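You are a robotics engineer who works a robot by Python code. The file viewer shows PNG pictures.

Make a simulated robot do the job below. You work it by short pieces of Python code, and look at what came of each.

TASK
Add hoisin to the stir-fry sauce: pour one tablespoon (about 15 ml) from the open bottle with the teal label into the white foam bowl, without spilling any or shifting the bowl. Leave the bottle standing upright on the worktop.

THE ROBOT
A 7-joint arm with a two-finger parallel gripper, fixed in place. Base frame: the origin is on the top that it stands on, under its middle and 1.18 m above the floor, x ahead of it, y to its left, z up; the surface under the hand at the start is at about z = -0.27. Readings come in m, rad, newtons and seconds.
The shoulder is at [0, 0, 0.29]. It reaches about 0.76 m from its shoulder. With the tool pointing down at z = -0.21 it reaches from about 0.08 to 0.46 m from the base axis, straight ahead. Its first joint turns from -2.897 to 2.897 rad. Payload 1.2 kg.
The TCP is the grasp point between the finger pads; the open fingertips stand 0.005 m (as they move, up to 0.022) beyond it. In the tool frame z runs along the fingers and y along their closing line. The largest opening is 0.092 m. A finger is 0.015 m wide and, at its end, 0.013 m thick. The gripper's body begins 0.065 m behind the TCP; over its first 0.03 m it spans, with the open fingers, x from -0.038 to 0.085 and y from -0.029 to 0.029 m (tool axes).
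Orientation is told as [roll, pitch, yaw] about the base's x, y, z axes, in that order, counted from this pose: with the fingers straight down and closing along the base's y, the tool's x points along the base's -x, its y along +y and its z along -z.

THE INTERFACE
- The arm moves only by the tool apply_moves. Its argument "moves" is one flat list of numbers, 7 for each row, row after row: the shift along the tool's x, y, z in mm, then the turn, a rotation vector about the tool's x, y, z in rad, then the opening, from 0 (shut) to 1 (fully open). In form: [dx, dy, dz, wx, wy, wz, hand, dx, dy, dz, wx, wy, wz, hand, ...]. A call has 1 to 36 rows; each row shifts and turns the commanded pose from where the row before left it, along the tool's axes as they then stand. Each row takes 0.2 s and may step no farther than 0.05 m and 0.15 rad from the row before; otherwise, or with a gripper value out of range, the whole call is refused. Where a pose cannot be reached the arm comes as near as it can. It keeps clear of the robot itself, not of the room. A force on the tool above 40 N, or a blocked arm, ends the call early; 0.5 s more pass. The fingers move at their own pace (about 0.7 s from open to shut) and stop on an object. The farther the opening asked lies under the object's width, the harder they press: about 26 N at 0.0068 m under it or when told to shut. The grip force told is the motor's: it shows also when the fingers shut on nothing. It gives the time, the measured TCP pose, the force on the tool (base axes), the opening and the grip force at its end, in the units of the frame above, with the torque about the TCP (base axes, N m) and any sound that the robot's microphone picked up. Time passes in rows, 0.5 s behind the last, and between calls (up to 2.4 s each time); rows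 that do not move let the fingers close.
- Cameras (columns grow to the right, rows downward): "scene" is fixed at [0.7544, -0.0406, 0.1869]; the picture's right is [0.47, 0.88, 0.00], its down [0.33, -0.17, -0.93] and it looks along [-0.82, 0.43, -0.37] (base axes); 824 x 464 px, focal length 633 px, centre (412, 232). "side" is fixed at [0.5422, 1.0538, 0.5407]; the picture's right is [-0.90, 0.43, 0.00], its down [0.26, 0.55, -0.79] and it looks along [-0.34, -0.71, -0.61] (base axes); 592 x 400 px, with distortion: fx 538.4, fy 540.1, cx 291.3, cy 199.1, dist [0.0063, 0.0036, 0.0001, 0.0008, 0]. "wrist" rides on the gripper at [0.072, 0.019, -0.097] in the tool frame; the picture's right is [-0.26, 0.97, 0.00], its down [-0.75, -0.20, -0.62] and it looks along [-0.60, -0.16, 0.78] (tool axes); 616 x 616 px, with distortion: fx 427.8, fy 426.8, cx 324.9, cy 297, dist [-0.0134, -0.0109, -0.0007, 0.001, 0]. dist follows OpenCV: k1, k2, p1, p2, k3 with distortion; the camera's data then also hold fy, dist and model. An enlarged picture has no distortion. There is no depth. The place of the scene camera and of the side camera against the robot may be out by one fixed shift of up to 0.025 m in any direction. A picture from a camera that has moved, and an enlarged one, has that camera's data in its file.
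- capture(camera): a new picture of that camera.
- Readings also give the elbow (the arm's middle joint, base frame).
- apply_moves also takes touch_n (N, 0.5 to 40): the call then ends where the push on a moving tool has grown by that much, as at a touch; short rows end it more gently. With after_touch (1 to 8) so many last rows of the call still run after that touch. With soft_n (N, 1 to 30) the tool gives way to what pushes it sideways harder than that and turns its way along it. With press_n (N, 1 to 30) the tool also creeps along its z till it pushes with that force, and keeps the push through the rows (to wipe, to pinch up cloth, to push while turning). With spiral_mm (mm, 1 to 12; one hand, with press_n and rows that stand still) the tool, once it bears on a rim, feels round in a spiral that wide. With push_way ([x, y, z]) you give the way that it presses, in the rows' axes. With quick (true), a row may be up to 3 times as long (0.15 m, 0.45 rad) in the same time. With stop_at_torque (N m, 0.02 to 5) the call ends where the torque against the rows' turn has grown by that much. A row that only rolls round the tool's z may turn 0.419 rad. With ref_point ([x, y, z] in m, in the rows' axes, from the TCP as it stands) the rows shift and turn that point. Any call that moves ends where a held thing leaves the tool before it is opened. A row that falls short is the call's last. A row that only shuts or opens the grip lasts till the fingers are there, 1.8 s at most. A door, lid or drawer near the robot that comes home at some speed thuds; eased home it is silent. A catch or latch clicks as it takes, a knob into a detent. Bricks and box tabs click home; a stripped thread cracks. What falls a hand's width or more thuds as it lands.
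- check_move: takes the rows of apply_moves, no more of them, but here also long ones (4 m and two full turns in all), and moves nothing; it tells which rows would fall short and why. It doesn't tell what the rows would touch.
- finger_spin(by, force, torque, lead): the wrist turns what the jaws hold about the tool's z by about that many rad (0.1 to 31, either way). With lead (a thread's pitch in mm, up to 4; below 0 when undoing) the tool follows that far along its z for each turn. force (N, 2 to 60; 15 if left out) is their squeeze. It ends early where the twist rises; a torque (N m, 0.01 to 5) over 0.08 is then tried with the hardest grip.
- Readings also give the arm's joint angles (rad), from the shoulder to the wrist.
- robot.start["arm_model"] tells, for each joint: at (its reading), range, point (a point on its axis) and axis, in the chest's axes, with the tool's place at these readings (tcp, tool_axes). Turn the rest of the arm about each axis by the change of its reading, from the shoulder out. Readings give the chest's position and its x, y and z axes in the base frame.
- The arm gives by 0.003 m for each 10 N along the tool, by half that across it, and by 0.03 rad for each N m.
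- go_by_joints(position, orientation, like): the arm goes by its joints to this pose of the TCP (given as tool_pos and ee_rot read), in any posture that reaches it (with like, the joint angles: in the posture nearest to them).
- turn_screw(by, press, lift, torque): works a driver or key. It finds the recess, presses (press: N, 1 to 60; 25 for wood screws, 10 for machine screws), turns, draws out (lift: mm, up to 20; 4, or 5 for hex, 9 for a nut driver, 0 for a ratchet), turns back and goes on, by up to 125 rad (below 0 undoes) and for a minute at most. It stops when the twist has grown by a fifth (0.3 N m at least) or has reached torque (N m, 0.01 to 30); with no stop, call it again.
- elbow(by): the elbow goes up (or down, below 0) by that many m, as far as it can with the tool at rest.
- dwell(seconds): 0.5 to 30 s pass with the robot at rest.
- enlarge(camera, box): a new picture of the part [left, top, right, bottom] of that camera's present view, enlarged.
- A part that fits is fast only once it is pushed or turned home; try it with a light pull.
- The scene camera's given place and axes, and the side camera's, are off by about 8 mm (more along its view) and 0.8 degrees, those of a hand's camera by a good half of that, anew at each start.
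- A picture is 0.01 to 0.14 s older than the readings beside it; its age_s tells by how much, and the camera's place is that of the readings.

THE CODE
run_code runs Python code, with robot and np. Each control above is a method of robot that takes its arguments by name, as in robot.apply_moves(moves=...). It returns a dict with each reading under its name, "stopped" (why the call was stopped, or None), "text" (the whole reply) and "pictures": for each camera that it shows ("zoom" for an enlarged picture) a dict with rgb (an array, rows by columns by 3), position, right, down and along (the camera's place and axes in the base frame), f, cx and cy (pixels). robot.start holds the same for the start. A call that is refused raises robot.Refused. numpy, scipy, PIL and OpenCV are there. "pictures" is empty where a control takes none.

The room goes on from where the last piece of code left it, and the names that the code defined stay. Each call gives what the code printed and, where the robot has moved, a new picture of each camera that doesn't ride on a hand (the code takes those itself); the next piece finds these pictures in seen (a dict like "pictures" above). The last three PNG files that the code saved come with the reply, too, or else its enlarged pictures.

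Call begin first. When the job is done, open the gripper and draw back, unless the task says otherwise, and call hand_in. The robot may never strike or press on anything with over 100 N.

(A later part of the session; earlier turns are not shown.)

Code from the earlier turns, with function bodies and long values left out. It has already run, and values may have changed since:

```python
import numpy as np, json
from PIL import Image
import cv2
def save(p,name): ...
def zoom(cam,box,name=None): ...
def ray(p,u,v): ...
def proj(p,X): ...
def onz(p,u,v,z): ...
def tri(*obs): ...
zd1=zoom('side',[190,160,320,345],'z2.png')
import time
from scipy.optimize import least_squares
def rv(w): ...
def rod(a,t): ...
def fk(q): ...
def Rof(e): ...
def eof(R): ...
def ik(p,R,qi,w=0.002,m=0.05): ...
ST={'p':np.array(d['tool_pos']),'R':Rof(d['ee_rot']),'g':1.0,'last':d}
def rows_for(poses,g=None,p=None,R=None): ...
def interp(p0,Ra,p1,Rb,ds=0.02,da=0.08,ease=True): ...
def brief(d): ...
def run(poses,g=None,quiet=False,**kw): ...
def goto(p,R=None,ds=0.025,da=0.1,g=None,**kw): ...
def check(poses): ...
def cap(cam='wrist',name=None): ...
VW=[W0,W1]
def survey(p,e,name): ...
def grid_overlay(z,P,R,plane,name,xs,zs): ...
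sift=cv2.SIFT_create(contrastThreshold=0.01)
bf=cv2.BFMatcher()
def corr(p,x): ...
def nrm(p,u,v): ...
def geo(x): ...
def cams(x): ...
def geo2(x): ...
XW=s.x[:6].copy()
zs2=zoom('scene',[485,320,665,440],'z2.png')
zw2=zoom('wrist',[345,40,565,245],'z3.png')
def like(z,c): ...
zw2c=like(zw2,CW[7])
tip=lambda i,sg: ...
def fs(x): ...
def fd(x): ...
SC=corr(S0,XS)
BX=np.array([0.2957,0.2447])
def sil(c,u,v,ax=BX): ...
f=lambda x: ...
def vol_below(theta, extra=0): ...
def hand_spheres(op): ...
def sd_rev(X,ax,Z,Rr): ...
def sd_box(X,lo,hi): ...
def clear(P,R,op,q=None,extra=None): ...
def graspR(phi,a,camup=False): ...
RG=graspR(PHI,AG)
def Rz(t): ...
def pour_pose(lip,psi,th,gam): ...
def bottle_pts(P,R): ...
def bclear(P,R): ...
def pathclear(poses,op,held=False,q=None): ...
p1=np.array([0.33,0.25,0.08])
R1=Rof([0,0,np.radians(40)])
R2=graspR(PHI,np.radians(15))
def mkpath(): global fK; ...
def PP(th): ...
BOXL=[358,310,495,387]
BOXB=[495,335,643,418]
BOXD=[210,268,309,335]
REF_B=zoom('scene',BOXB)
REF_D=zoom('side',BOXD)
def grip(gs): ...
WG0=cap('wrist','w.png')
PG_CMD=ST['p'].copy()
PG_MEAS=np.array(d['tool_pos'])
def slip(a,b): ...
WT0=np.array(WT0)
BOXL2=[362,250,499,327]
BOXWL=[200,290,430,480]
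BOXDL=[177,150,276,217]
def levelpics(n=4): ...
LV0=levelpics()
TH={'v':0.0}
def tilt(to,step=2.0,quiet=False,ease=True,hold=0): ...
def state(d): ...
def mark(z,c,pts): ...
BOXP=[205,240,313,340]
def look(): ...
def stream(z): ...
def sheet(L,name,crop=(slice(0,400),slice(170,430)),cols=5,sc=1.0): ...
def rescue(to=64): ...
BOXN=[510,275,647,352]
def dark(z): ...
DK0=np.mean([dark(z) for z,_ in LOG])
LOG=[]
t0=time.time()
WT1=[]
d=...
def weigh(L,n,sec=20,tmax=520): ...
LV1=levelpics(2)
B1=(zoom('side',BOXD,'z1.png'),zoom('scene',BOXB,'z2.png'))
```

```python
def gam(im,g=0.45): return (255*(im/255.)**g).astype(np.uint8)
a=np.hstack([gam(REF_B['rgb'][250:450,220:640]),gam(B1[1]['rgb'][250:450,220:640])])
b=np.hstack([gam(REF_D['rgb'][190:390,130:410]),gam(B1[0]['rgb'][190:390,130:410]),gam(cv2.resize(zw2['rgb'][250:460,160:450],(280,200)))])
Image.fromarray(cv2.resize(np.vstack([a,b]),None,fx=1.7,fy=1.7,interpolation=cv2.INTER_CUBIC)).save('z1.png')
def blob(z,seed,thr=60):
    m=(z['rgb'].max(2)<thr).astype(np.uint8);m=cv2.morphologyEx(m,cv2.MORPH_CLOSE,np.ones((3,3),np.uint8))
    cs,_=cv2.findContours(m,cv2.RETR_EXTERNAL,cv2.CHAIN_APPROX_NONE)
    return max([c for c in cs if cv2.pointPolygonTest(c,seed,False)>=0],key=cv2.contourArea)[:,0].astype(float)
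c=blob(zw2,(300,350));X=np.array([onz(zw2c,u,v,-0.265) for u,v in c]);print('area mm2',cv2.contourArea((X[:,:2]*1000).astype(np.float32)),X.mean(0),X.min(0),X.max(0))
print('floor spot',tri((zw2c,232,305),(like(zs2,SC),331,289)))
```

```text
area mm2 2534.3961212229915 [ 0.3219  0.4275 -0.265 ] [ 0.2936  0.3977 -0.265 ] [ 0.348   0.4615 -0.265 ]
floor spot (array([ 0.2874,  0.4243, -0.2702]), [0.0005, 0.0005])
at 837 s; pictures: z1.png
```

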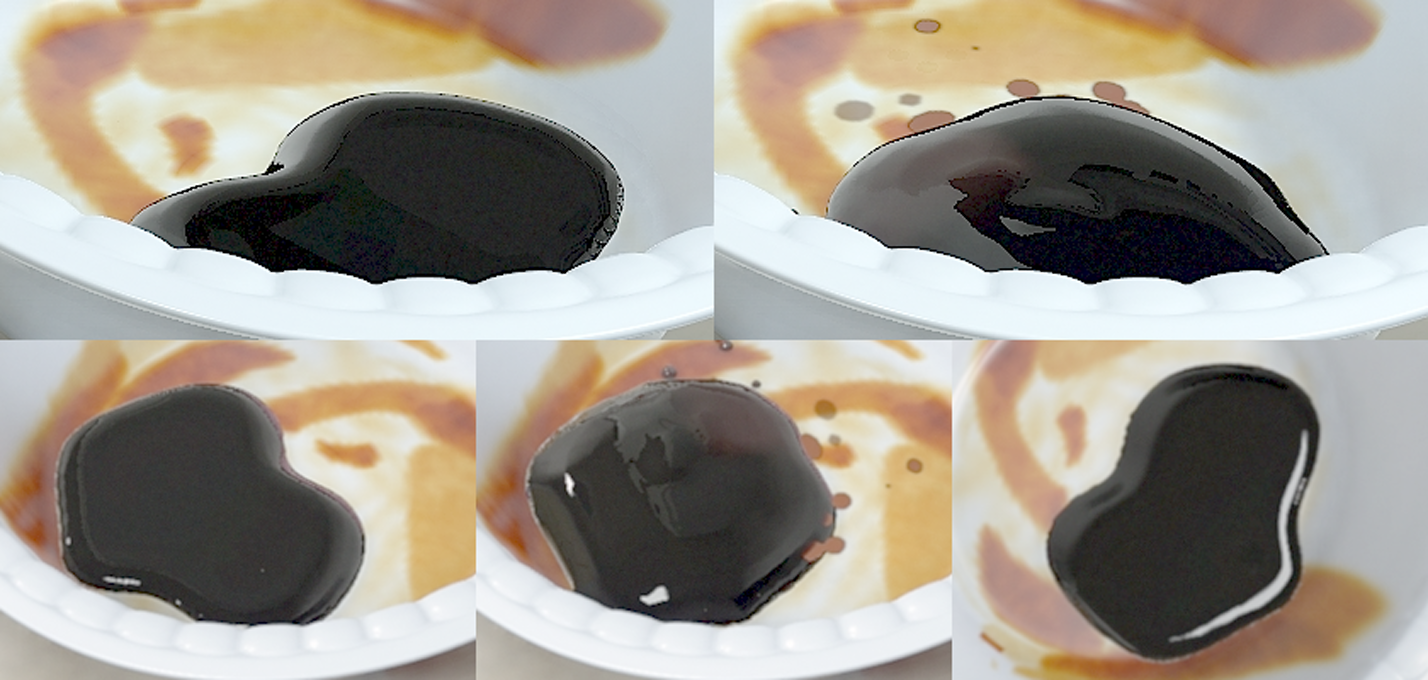

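```python
LIP=np.array([0.297,0.422,-0.158]);mkpath()
pathclear([PP(t) for t in (0,20,40,58,66,70,74,78,82,84)],0.063,held=True)
check([PP(t) for t in (20,40,58,66,70,74,78,82,84)])
t0=time.time()
d=tilt(50,step=4,quiet=True);print(d['time_s'],time.time()-t0)
d=tilt(74,step=2.5,quiet=False,hold=4);print(d['time_s'],time.time()-t0,state(d),slip(WG0,cap('wrist')))
zoom('side',BOXP,'z1.png');zoom('scene',BOXN,'z2.png');
```

```text
min clear {'oys': 0.0314, 'ses': 0.0488, 'mw': 0.0688, 'bowl': 0.0418, 'top': 0.0543, 'plate': 0.1214, 'b_oys': 0.0399, 'b_ses': 0.0853, 'b_mw': 0.0821, 'b_bowl': 0.0307, 'b_top': 0.0362, 'b_plate': 0.1015} ikerr 0.0 q end [-1.16  1.9  -0.34  0.52  0.42  0.96 -0.81]
every row is in reach
840.9 46.07462239265442
t 844.8 pos [0.3265, 0.3214, -0.1739] rot [-0.353, 0.33, 1.628] F [-0.7, 0.1, -4.7] [0.19, 0.24, -4.85] T [0.09, 0.04, 0.01] open 0.0631 25.5 q [-1.087, 1.792, -0.161, 0.744, 0.4, 0.665, -0.813] stop None
  >> joints allow a turn about the tool's z of: [1.92, -3.665]
  err mm [0.5211 0.4615 0.2027] rad [-0.0007  0.0017 -0.0034]
844.8 84.06417322158813 (np.float64(74.02192493703785), array([ 0.2975,  0.4217, -0.1575]), array([ 0.2985,  0.4181, -0.1445])) (272, array([ 0.07, -0.4 ]), array([-0.29, -3.05]))
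at 847 s; pictures: scene, side, z1.png, z2.png
```

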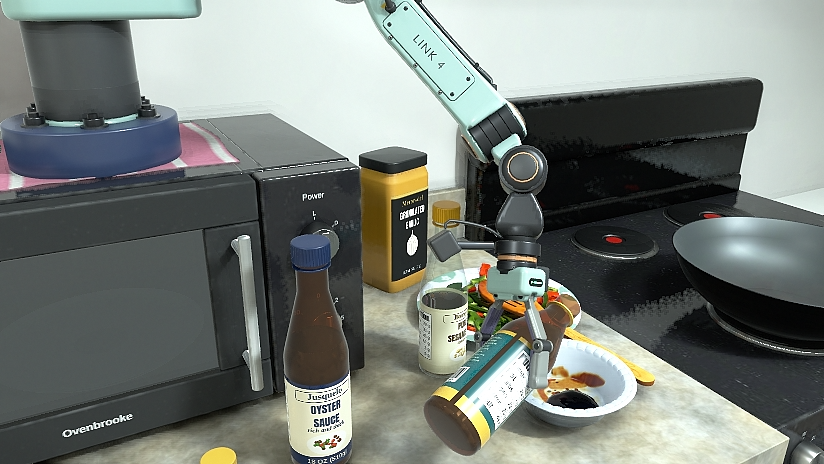

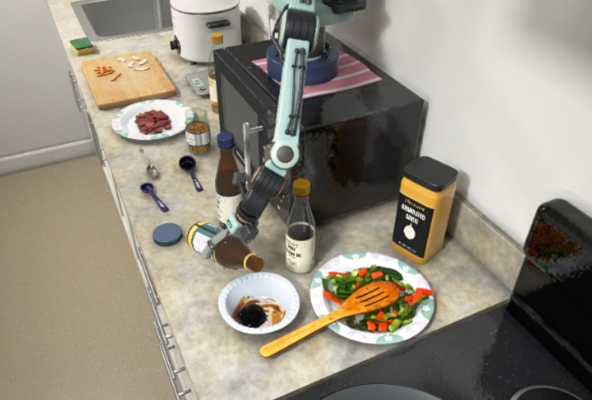

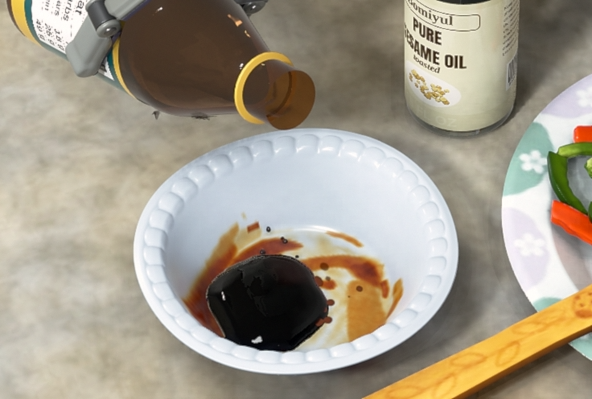

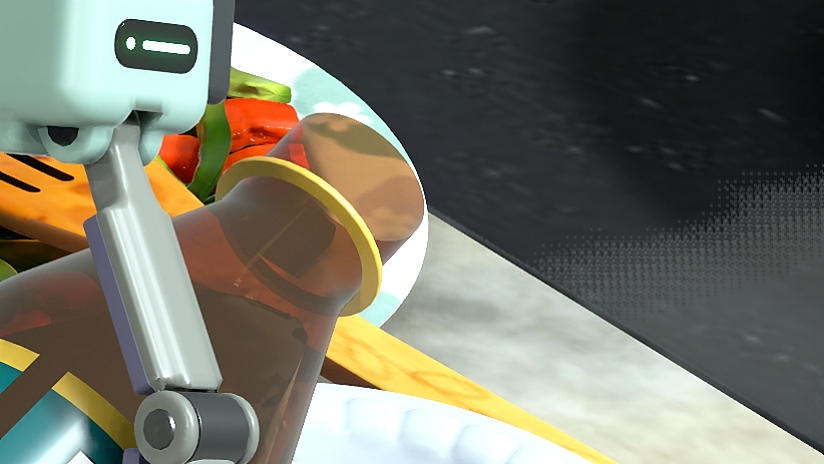

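```python
def pour(ang,dur,dkmax):
    global LOG
    LOG=[];t0=time.time()
    try:
        d=tilt(ang,step=1.2,quiet=True,ease=False,hold=2);ts=d['time_s']
        while True:
            z,t_=look();sv=stream(z);dk=dark(z)-DK0;print(round(state(d)[0],2),d['time_s'],round(sv,2),round(dk),round(time.time()-t0));LOG.append((z,'%.1f t%.1f'%(TH['v'],d['time_s']-ts)))
            if sv>12 or dk>dkmax or d['time_s']-ts>dur-0.7: break
            d=tilt(ang,quiet=True,ease=False,hold=2)
        d=tilt(73,step=1.5,quiet=True,ease=False,hold=2)
        z,_=look();LOG.append((z,'back t%.1f'%(d['time_s']-ts)));print(stream(z),dark(z)-DK0)
    except Exception as ex:
        print('EXC',ex);rescue(72)
    sheet(LOG,'z1.png',cols=5);zoom('scene',[500,290,660,420],'z2.png')
    print(time.time()-t0,TH,slip(WG0,cap('wrist')))
pour(83.3,9.0,3600)
```

```text
83.22 852.0 0.0 172 44
83.24 853.4 0.41 643 60
83.24 854.7 0.0 457 87
83.24 856.0 0.0 1101 112
83.24 857.3 3.37 1210 139
83.24 858.6 1.35 2336 161
83.24 860.0 0.0 2705 185
83.24 861.4 0.0 2222 210
0.0 3053.7999999999993
270.4485101699829 {'v': 73.0} (272, array([ 0.06, -0.39]), array([-0.33, -3.35]))
at 867 s; pictures: scene, side, z1.png, z2.png
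```

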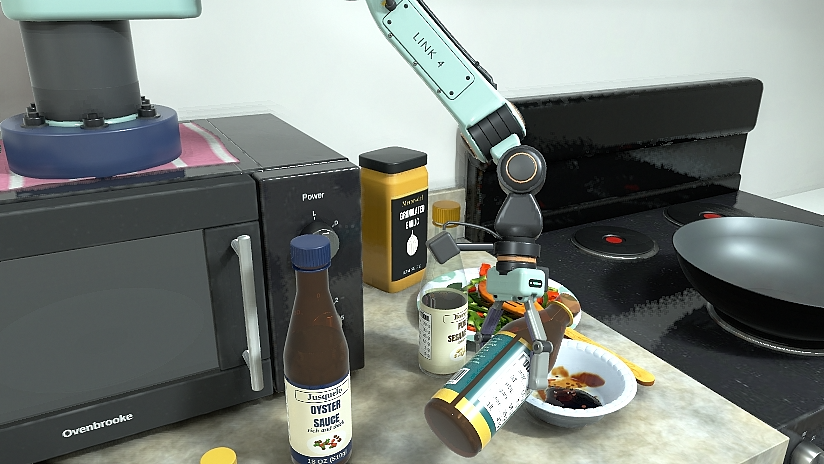

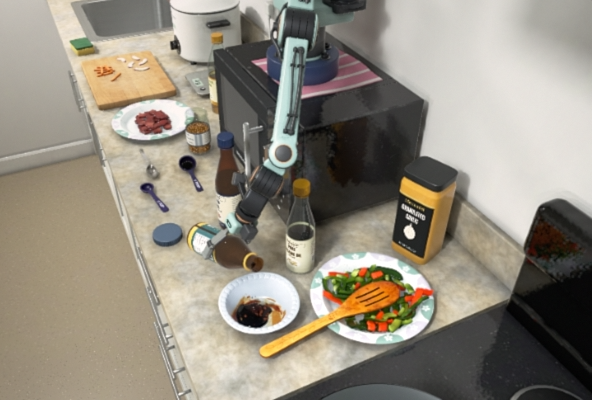

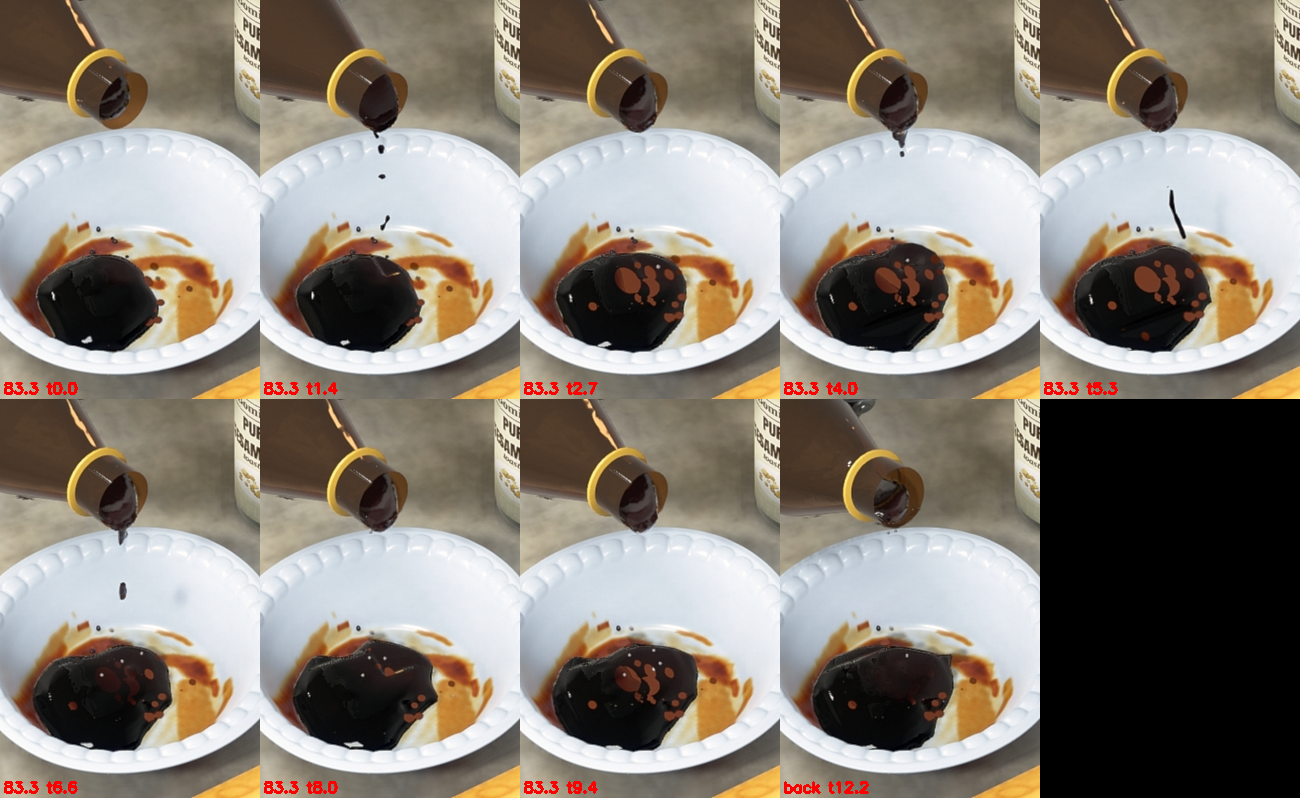

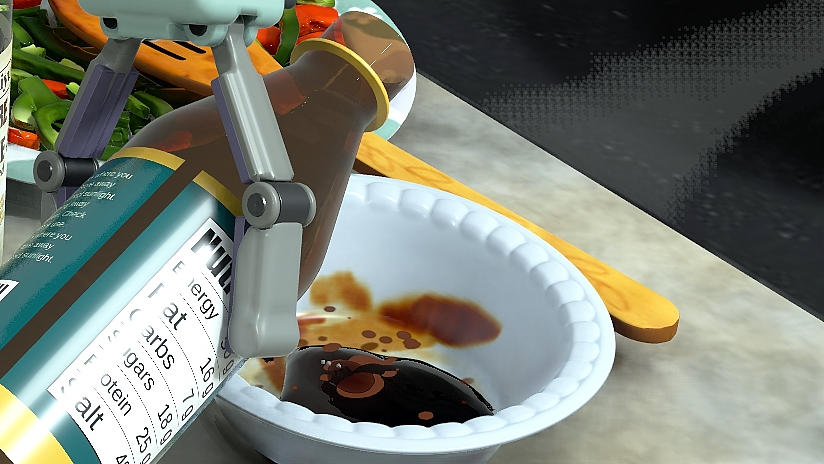

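```python
t0=time.time()
d=tilt(60,step=2,quiet=True,hold=3);d=robot.dwell(seconds=3);print(d['time_s'],time.time()-t0)
zoom('side',[205,225,310,340],'z1.png');zoom('side',[215,225,281,269],'z2.png');
```

```text
875.2 48.820136070251465
at 875 s; pictures: scene, side, z1.png, z2.png
```

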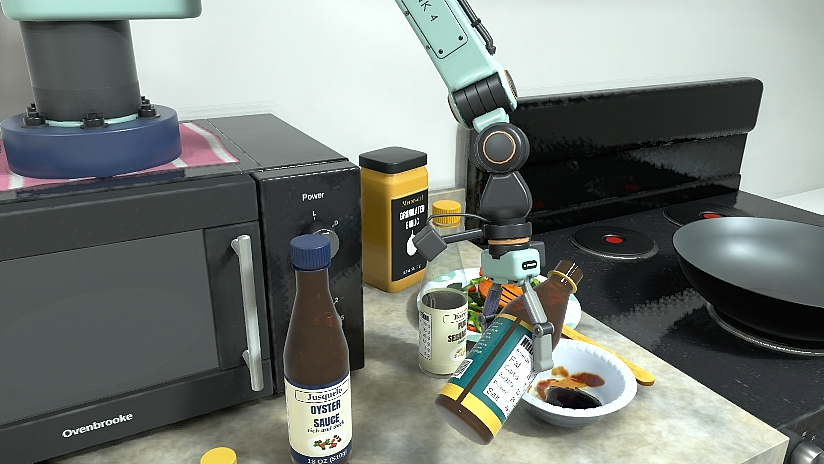

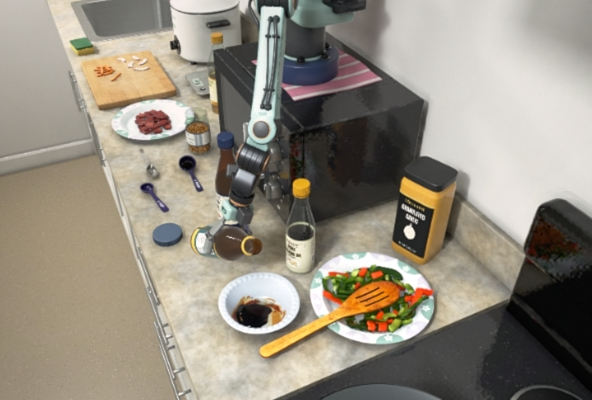

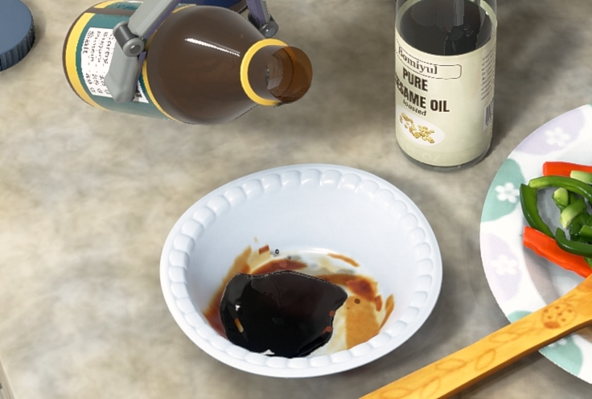

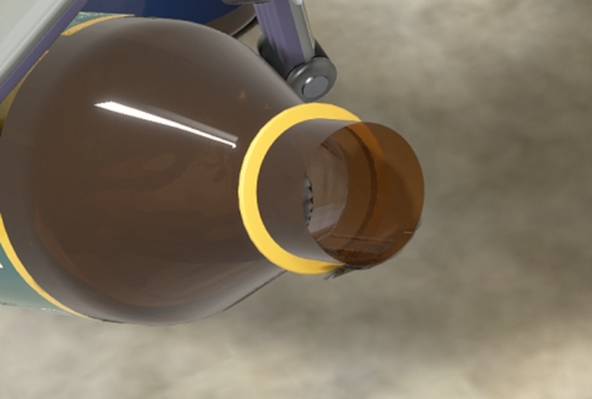

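```python
t0=time.time()
d=tilt(48,step=3,quiet=True);d=tilt(0,step=4,quiet=False);print(d['time_s'],time.time()-t0)
d=robot.dwell(seconds=5);print(d['time_s'],time.time()-t0,d['mean force'])
WT2=[];weigh(WT2,7,tmax=330)
LV2=levelpics(2)
Image.fromarray(np.hstack([gam(LV1['w']['rgb'],0.7),gam(LV2['w']['rgb'],0.7)])).save('z1.png')
Image.fromarray(np.hstack([gam(L['s']['rgb'][60:440,230:660],0.7) for L in (LV0,LV1,LV2)])).save('z2.png')
B2=(zoom('side',BOXD,'z3.png'),zoom('scene',BOXB))
```

```text
t 880.8 pos [0.297, 0.2472, -0.1143] rot [0.006, -0.919, 2.002] F [-0.4, -0.1, -4.4] None T [0.02, 0.01, 0.0] open 0.0631 25.3 q [-0.106, 1.642, 0.096, 1.276, -0.853, 0.419, -1.602] stop None
  >> joints allow a turn about the tool's z of: [5.585, -1.745]
  err mm [1.3 2.5 0.2] rad [-0.007   0.0008 -0.0003]
880.8 48.643386363983154
885.8 60.325315952301025 [0.08, 0.05, -4.72]
[-4.72 -4.74 -4.78 -4.72 -4.75 -4.73] mean -4.7400 +- 0.0128 lost N 0.183 ml(1.2) 15.6 373
at 1006 s; pictures: scene, side, z1.png, z2.png, z3.png
```

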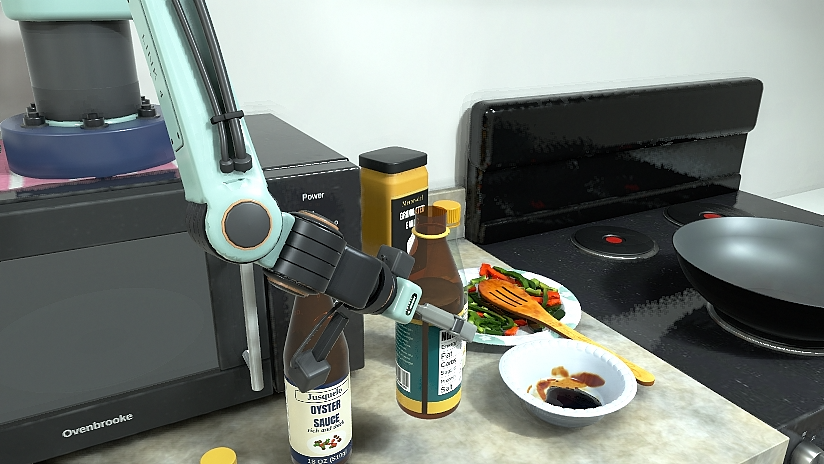

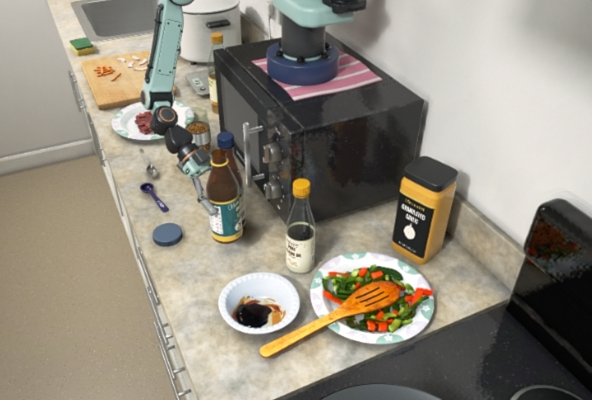

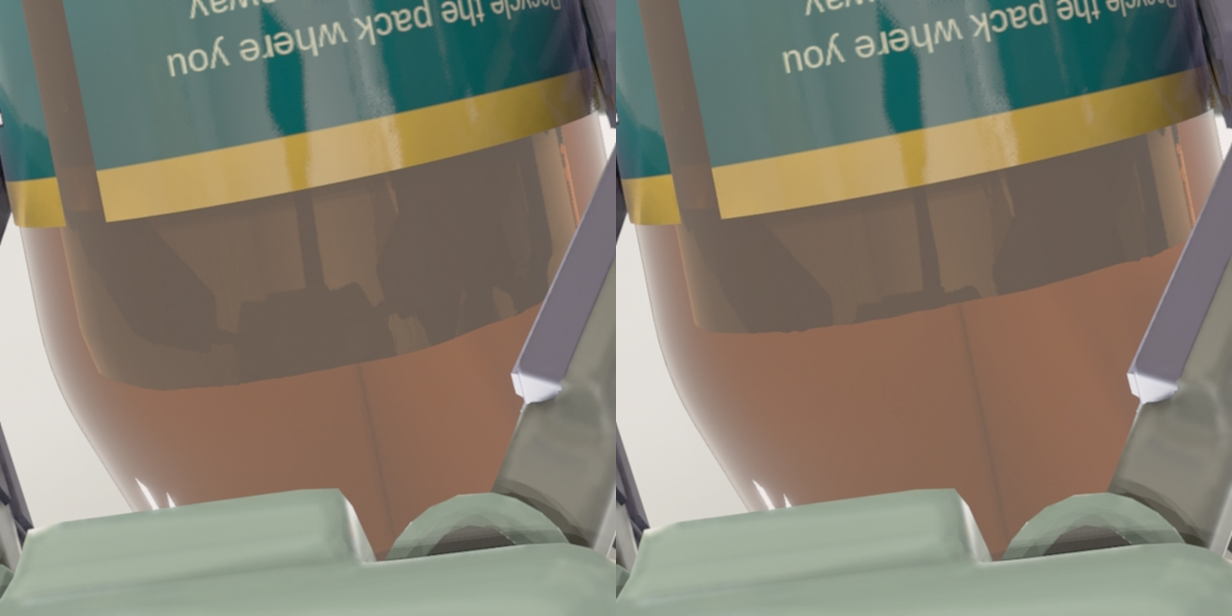

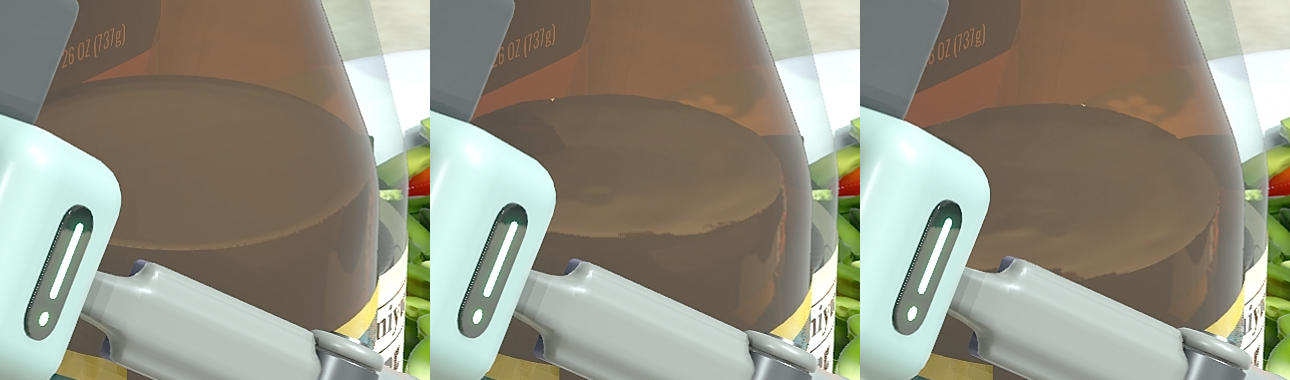

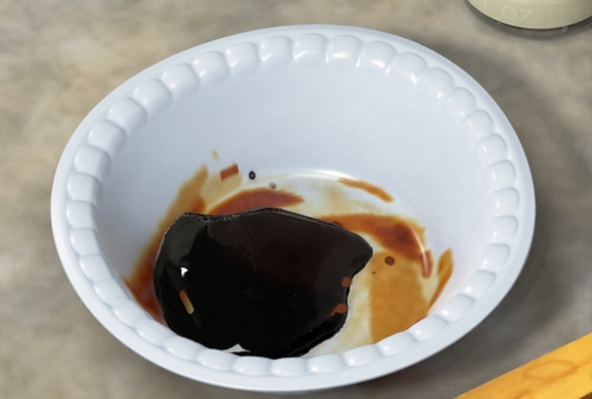

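```python
weigh(WT2,6,tmax=300)
wb=cap('wrist')
cam0=corr(WG0,XW)
m=np.zeros((616,616),np.uint8);cv2.fillPoly(m,[np.array([[160,0],[350,0],[395,200],[405,310],[215,350]])],255)
ka,da=sift.detectAndCompute(cv2.cvtColor(WG0['rgb'],cv2.COLOR_RGB2GRAY),m);kb,db=sift.detectAndCompute(cv2.cvtColor(wb['rgb'],cv2.COLOR_RGB2GRAY),m)
mm=[x for x,y in bf.knnMatch(da,db,k=2) if x.distance<0.7*y.distance]
A=np.array([ka[x.queryIdx].pt for x in mm]);B=np.array([kb[x.trainIdx].pt for x in mm])
def oncyl(u,v):
    o,d_=ray(cam0,u,v);e=o[:2]-BX;a=d_[:2]@d_[:2];b=e@d_[:2];c=e@e-0.0325**2
    return o+d_*(-b-np.sqrt(max(b*b-a*c,0)))/a
X3=np.array([oncyl(*u) for u in A]);C0=np.r_[BX,PG_MEAS[2]]
f=lambda x:np.r_[(proj(cam0,(X3-C0)@rv(x[3:]).T+C0+x[:3])-B).ravel(),x[:3]/0.003]
sf=least_squares(f,np.zeros(6),loss='soft_l1',f_scale=0.3);print(len(mm),sf.x,np.degrees(sf.x[3:]),np.median(abs(sf.fun)),'tool y',RG[:,1])
```

```text
[-4.72 -4.74 -4.78 -4.72 -4.75 -4.73 -4.7  -4.73 -4.77 -4.63] mean -4.7270 +- 0.0099 lost N 0.196 ml(1.2) 16.7 350
304 [ 0.      0.0002 -0.0004  0.0165  0.0087 -0.0028] [ 0.948   0.4996 -0.1584] 0.20966680220502099 tool y [-0.9063 -0.4226 -0.    ]
at 1086 s; pictures: scene, side
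```

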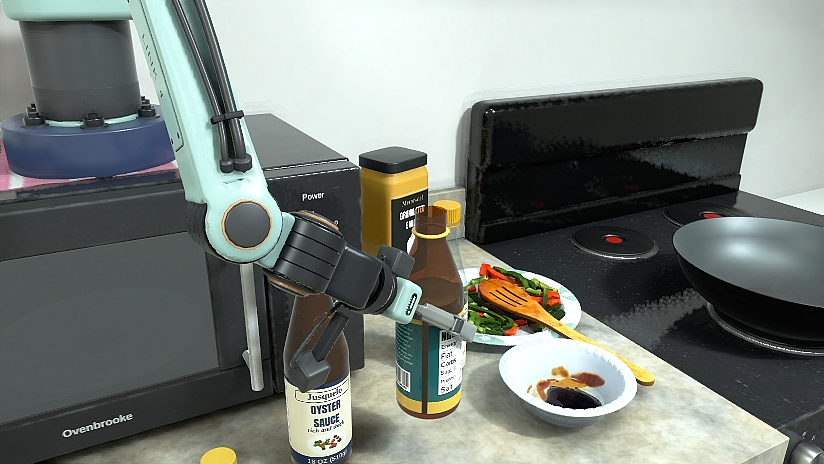

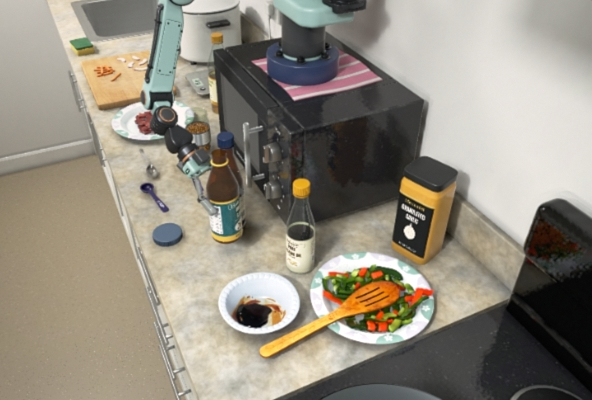

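```python
RS=rv([-0.0165,-0.0087,0])@RG
PS=PG_CMD+[0.002,0.002,0]
path=interp(ST['p'],ST['R'],PS+[0,0,0.008],RS,0.008,0.05);pathclear(path,0.063)
d=run(path)
d=run([(PS+[0,0,0.008-0.001*i],RS) for i in range(1,13)],touch_n=3.5)
d=robot.dwell(seconds=2);brief(d)
zoom('scene',[330,300,520,464],'z1.png');
```

```text
min clear {'oys': 0.0238, 'ses': 0.0956, 'mw': 0.0688, 'bowl': 0.0932, 'top': 0.0712, 'plate': 0.1688} ikerr 0.0 q end [-0.1   1.85  0.13  1.   -0.83  0.49 -1.59]
t 1088.3 pos [0.2985, 0.2467, -0.1658] rot [0.009, -0.906, 2.0] F [-0.4, 0.4, -5.1] None T [-0.01, -0.01, 0.02] open 0.0631 25.1 q [-0.105, 1.852, 0.129, 1.0, -0.833, 0.492, -1.58] stop None
  >> joints allow a turn about the tool's z of: [5.585, -1.92]
  err mm [1.3 0.8 2.2] rad [-0.0031  0.0057 -0.0001]
t 1090.7 pos [0.2983, 0.2478, -0.1744] rot [0.008, -0.906, 2.0] F [0.3, 0.6, -4.4] None T [-0.04, -0.03, 0.02] open 0.0631 25.1 q [-0.103, 1.885, 0.136, 0.955, -0.831, 0.508, -1.576] stop stopped in row 10: the force on the tool changed by as much as was asked; the commanded pose now lies on the row's line, as far along as the tool got
  >> joints allow a turn about the tool's z of: [5.585, -2.094]
  >> stopped in row 10: the force on the tool changed by as much as was asked; the commanded pose now lies on the row's line, as far along as the tool got
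t 1092.7 pos [0.2983, 0.2479, -0.1744] rot [0.009, -0.906, 2.0] F [0.7, 0.2, -6.2] [-0.02, 0.08, -4.71] T [-0.01, -0.07, 0.02] open 0.0631 25.0 q [-0.103, 1.885, 0.138, 0.953, -0.831, 0.51, -1.576] stop None
at 1093 s; pictures: scene, side, z1.png
```

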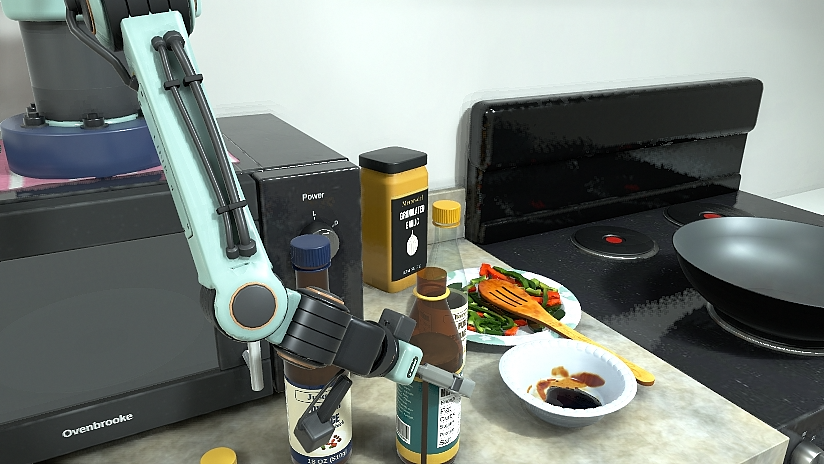

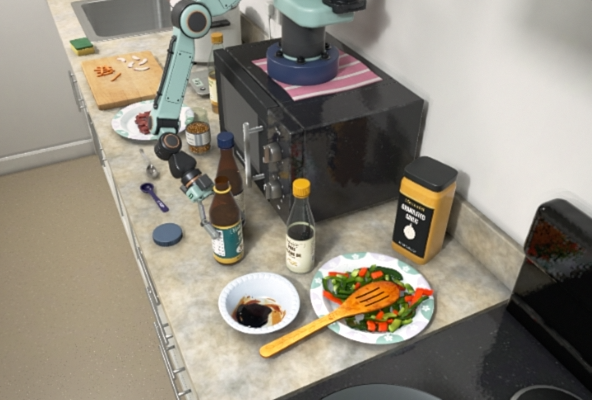

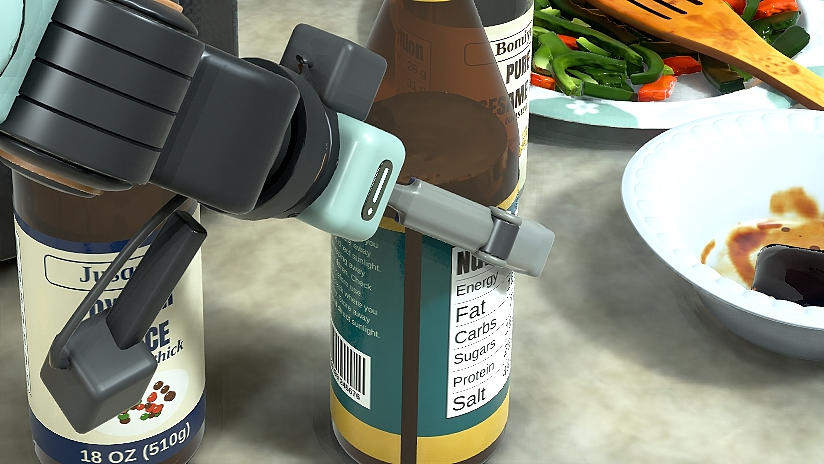

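```python
for i in range(6):
    P=ST['p']+[0,0,-0.0006]
    d=run([(P,ST['R'])]*6,quiet=True);print(d['tool_pos'],d['force'],d.get('mean force'),d['ft_torque'])
    if d['stopped'] or d['mean force'][2]>-1.5: break
d=robot.dwell(seconds=1.5);brief(d)
```

```text
[0.2971, 0.2465, -0.1734] [-1.3, 1.2, -0.5] [-0.93, 0.52, -1.02] [0.03, 0.0, -0.03]
t 1095.4 pos [0.2971, 0.2464, -0.1734] rot [0.009, -0.909, 2.002] F [-1.1, 0.9, 1.1] [-1.21, 1.0, 0.16] T [0.04, -0.01, 0.01] open 0.0631 25.4 q [-0.101, 1.888, 0.14, 0.946, -0.833, 0.515, -1.574] stop None
at 1095 s; pictures: scene, side
```

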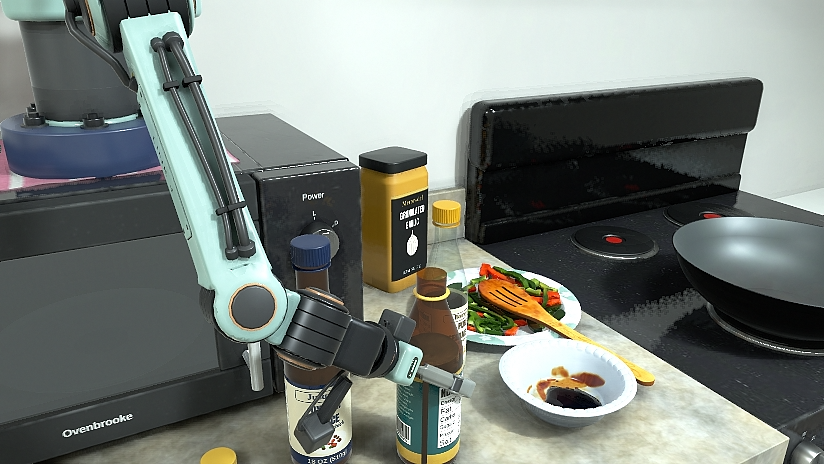

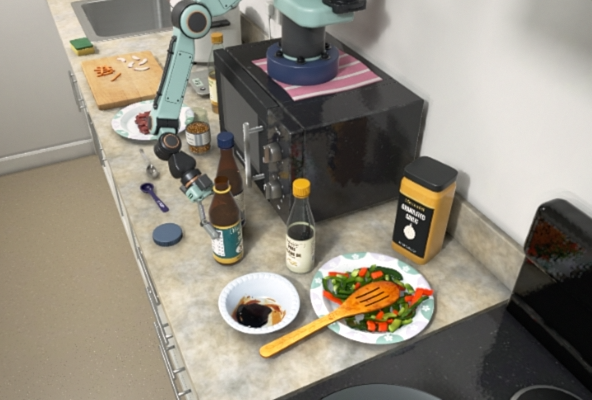

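```python
d=grip([0.62,0.66,0.70,0.70,0.74,0.74,0.8,0.85,0.9,0.9,0.9,0.9])
cap('wrist','w.png');zoom('side',[150,140,290,270],'z1.png');
```

```text
t 1099.0 pos [0.2971, 0.2467, -0.1735] rot [0.003, -0.905, 2.003] F [-1.0, -0.5, 1.2] [0.11, -0.04, -0.63] T [-0.01, 0.02, -0.03] open 0.0832 0.0 q [-0.103, 1.885, 0.136, 0.953, -0.831, 0.508, -1.576] stop None
  >> joints allow a turn about the tool's z of: [5.585, -2.094]
at 1099 s; pictures: scene, side, w.png, z1.png
```

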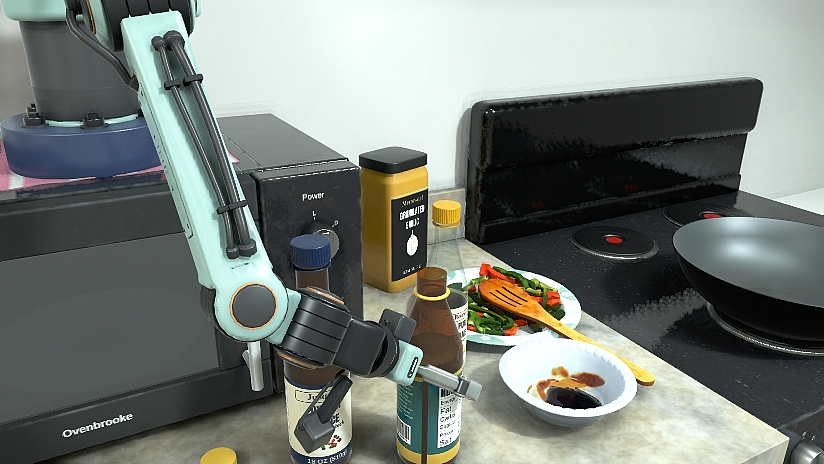

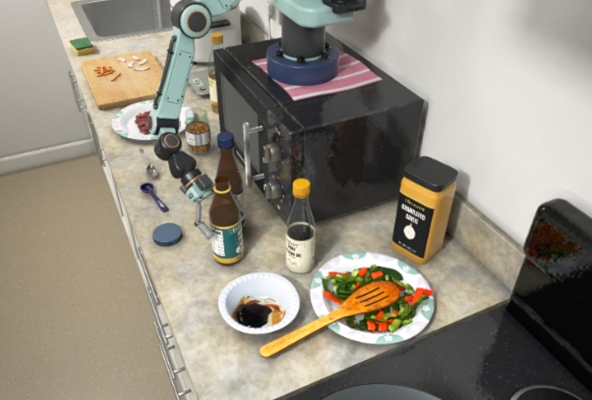

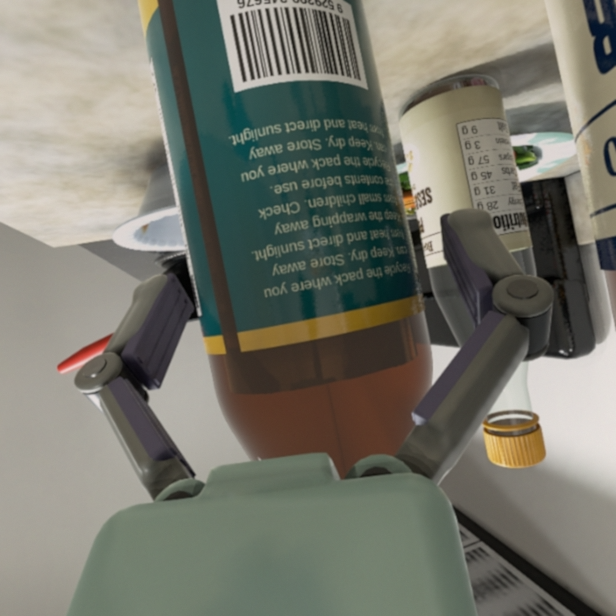

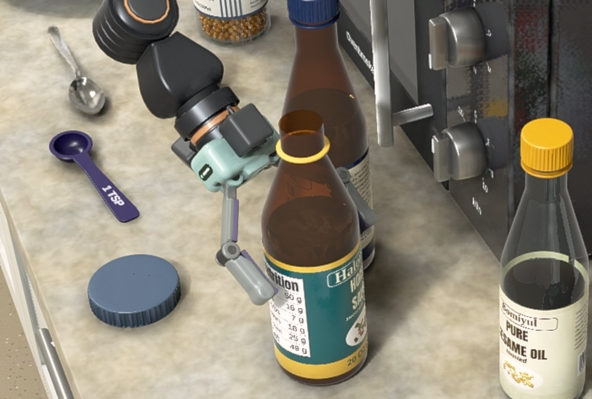

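```python
p=ST['p'].copy()
path=interp(p,ST['R'],p+[0,0,0.08],ST['R'],0.008,0.1);pathclear(path,0.083)
d=run(path,touch_n=4)
if not d['stopped']:
    d=goto(np.r_[p[:2],0.03],RG,ds=0.02)
d=robot.dwell(seconds=20);print(d['mean force'])
zoom('scene',BOXL,'z1.png');
```

```text
min clear {'oys': 0.0176, 'ses': 0.0974, 'mw': 0.0631, 'bowl': 0.0929, 'top': 0.0654, 'plate': 0.171} ikerr 0.0 q end [-0.12  1.57  0.09  1.35 -0.85  0.4  -1.59]
t 1103.1 pos [0.2989, 0.246, -0.0952] rot [0.006, -0.903, 2.001] F [0.6, -0.5, 1.1] None T [0.0, -0.01, 0.01] open 0.0832 0.1 q [-0.12, 1.567, 0.084, 1.354, -0.85, 0.398, -1.597] stop None
  >> joints allow a turn about the tool's z of: [5.585, -1.745]
  err mm [ 0.6 -1.8 -0.2] rad [-0.0022 -0.0024 -0.0006]
t 1105.4 pos [0.2972, 0.247, 0.0309] rot [-0.002, -0.921, 2.012] F [-0.8, -0.1, 0.3] None T [-0.04, 0.0, 0.0] open 0.0832 0.1 q [-0.105, 1.162, 0.089, 1.705, -0.888, 0.415, -1.538] stop None
  >> joints allow a turn about the tool's z of: [5.411, -1.571]
  err mm [-1.1 -0.8  0.9] rad [-0.0031 -0.0028  0.0033]
[-0.02, 0.01, -0.01]
at 1125 s; pictures: scene, side, z1.png
```

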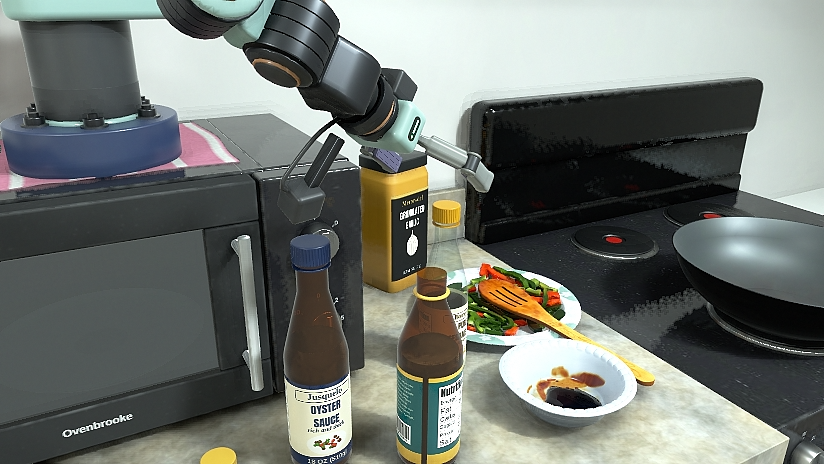

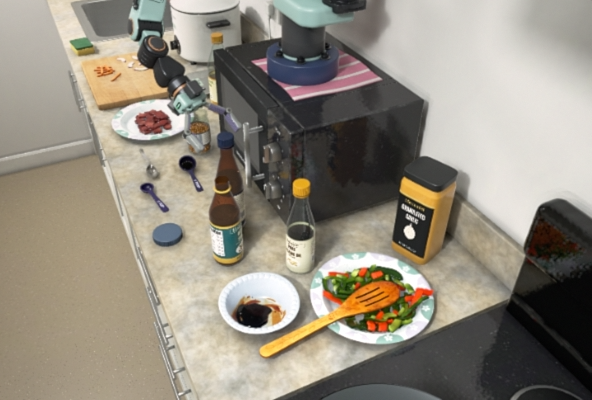

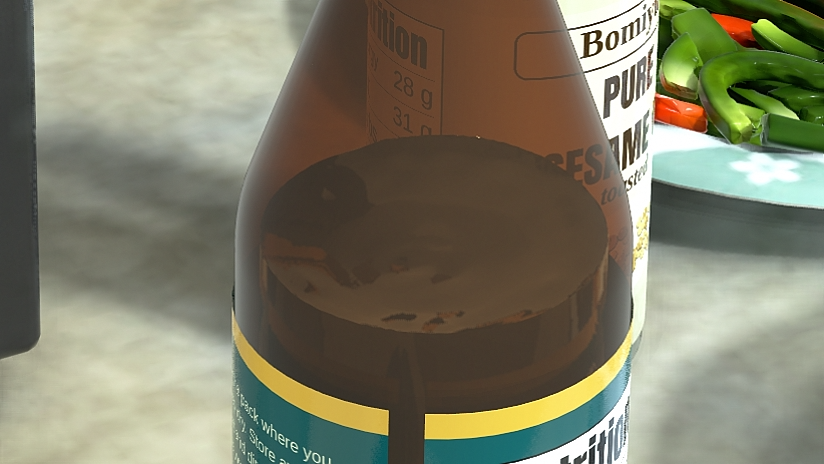

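```python
pe=np.array([0.27,0.33,0.07]);Re=Rof([0,0.4,-0.6])
path=interp(ST['p'],ST['R'],p1,R2,0.025,0.08)+interp(p1,R2,p1,R1,0.025,0.1)+interp(p1,R1,pe,Re,0.025,0.1)
pathclear(path,0.092);check([(p1,R2),(p1,R1),(pe,Re)])
d=run(path,g=1.0);robot.dwell(seconds=1)
WE=cap('wrist')
Image.fromarray(np.hstack([VW[7]['rgb'][:440],WE['rgb'][:440]])).save('z1.png')
ze=zoom('wrist',[345,40,565,245]);Image.fromarray(np.hstack([zw2['rgb'],ze['rgb']])).save('z2.png')
zs=zoom('scene',[485,320,665,440]);zd=zoom('side',[190,160,320,345])
Image.fromarray(np.vstack([np.hstack([zs2['rgb'][:,60:760],zs['rgb'][:,60:760]]),np.hstack([np.pad(z['rgb'],((0,0),(54,54),(0,0))) for z in (zd1,zd)])])).save('z3.png')
c=blob(ze,(300,350));cE=corr(ze,XW);X=np.array([onz(cE,u,v,-0.265) for u,v in c]);print('area mm2',cv2.contourArea((X[:,:2]*1000).astype(np.float32)))
```

```text
min clear {'oys': 0.0793, 'ses': 0.1367, 'mw': 0.0967, 'bowl': 0.2673, 'top': 0.269, 'plate': 0.2996} ikerr 0.0 q end [-0.32  1.02  0.63  1.55  0.19  0.78  1.19]
every row is in reach
t 1136.8 pos [0.2691, 0.3285, 0.0703] rot [0.003, 0.4, -0.595] F [-0.1, -0.5, 0.4] None T [-0.01, -0.02, 0.03] open 0.0919 0.0 q [-0.321, 1.011, 0.623, 1.562, 0.182, 0.768, 1.19] stop None
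  >> joints allow a turn about the tool's z of: [2.443, -4.887]
  err mm [-0.9 -1.5  0.3] rad [ 0.0023 -0.0016  0.0038]
area mm2 3275.665215374902
at 1138 s; pictures: scene, side, z1.png, z2.png, z3.png
```

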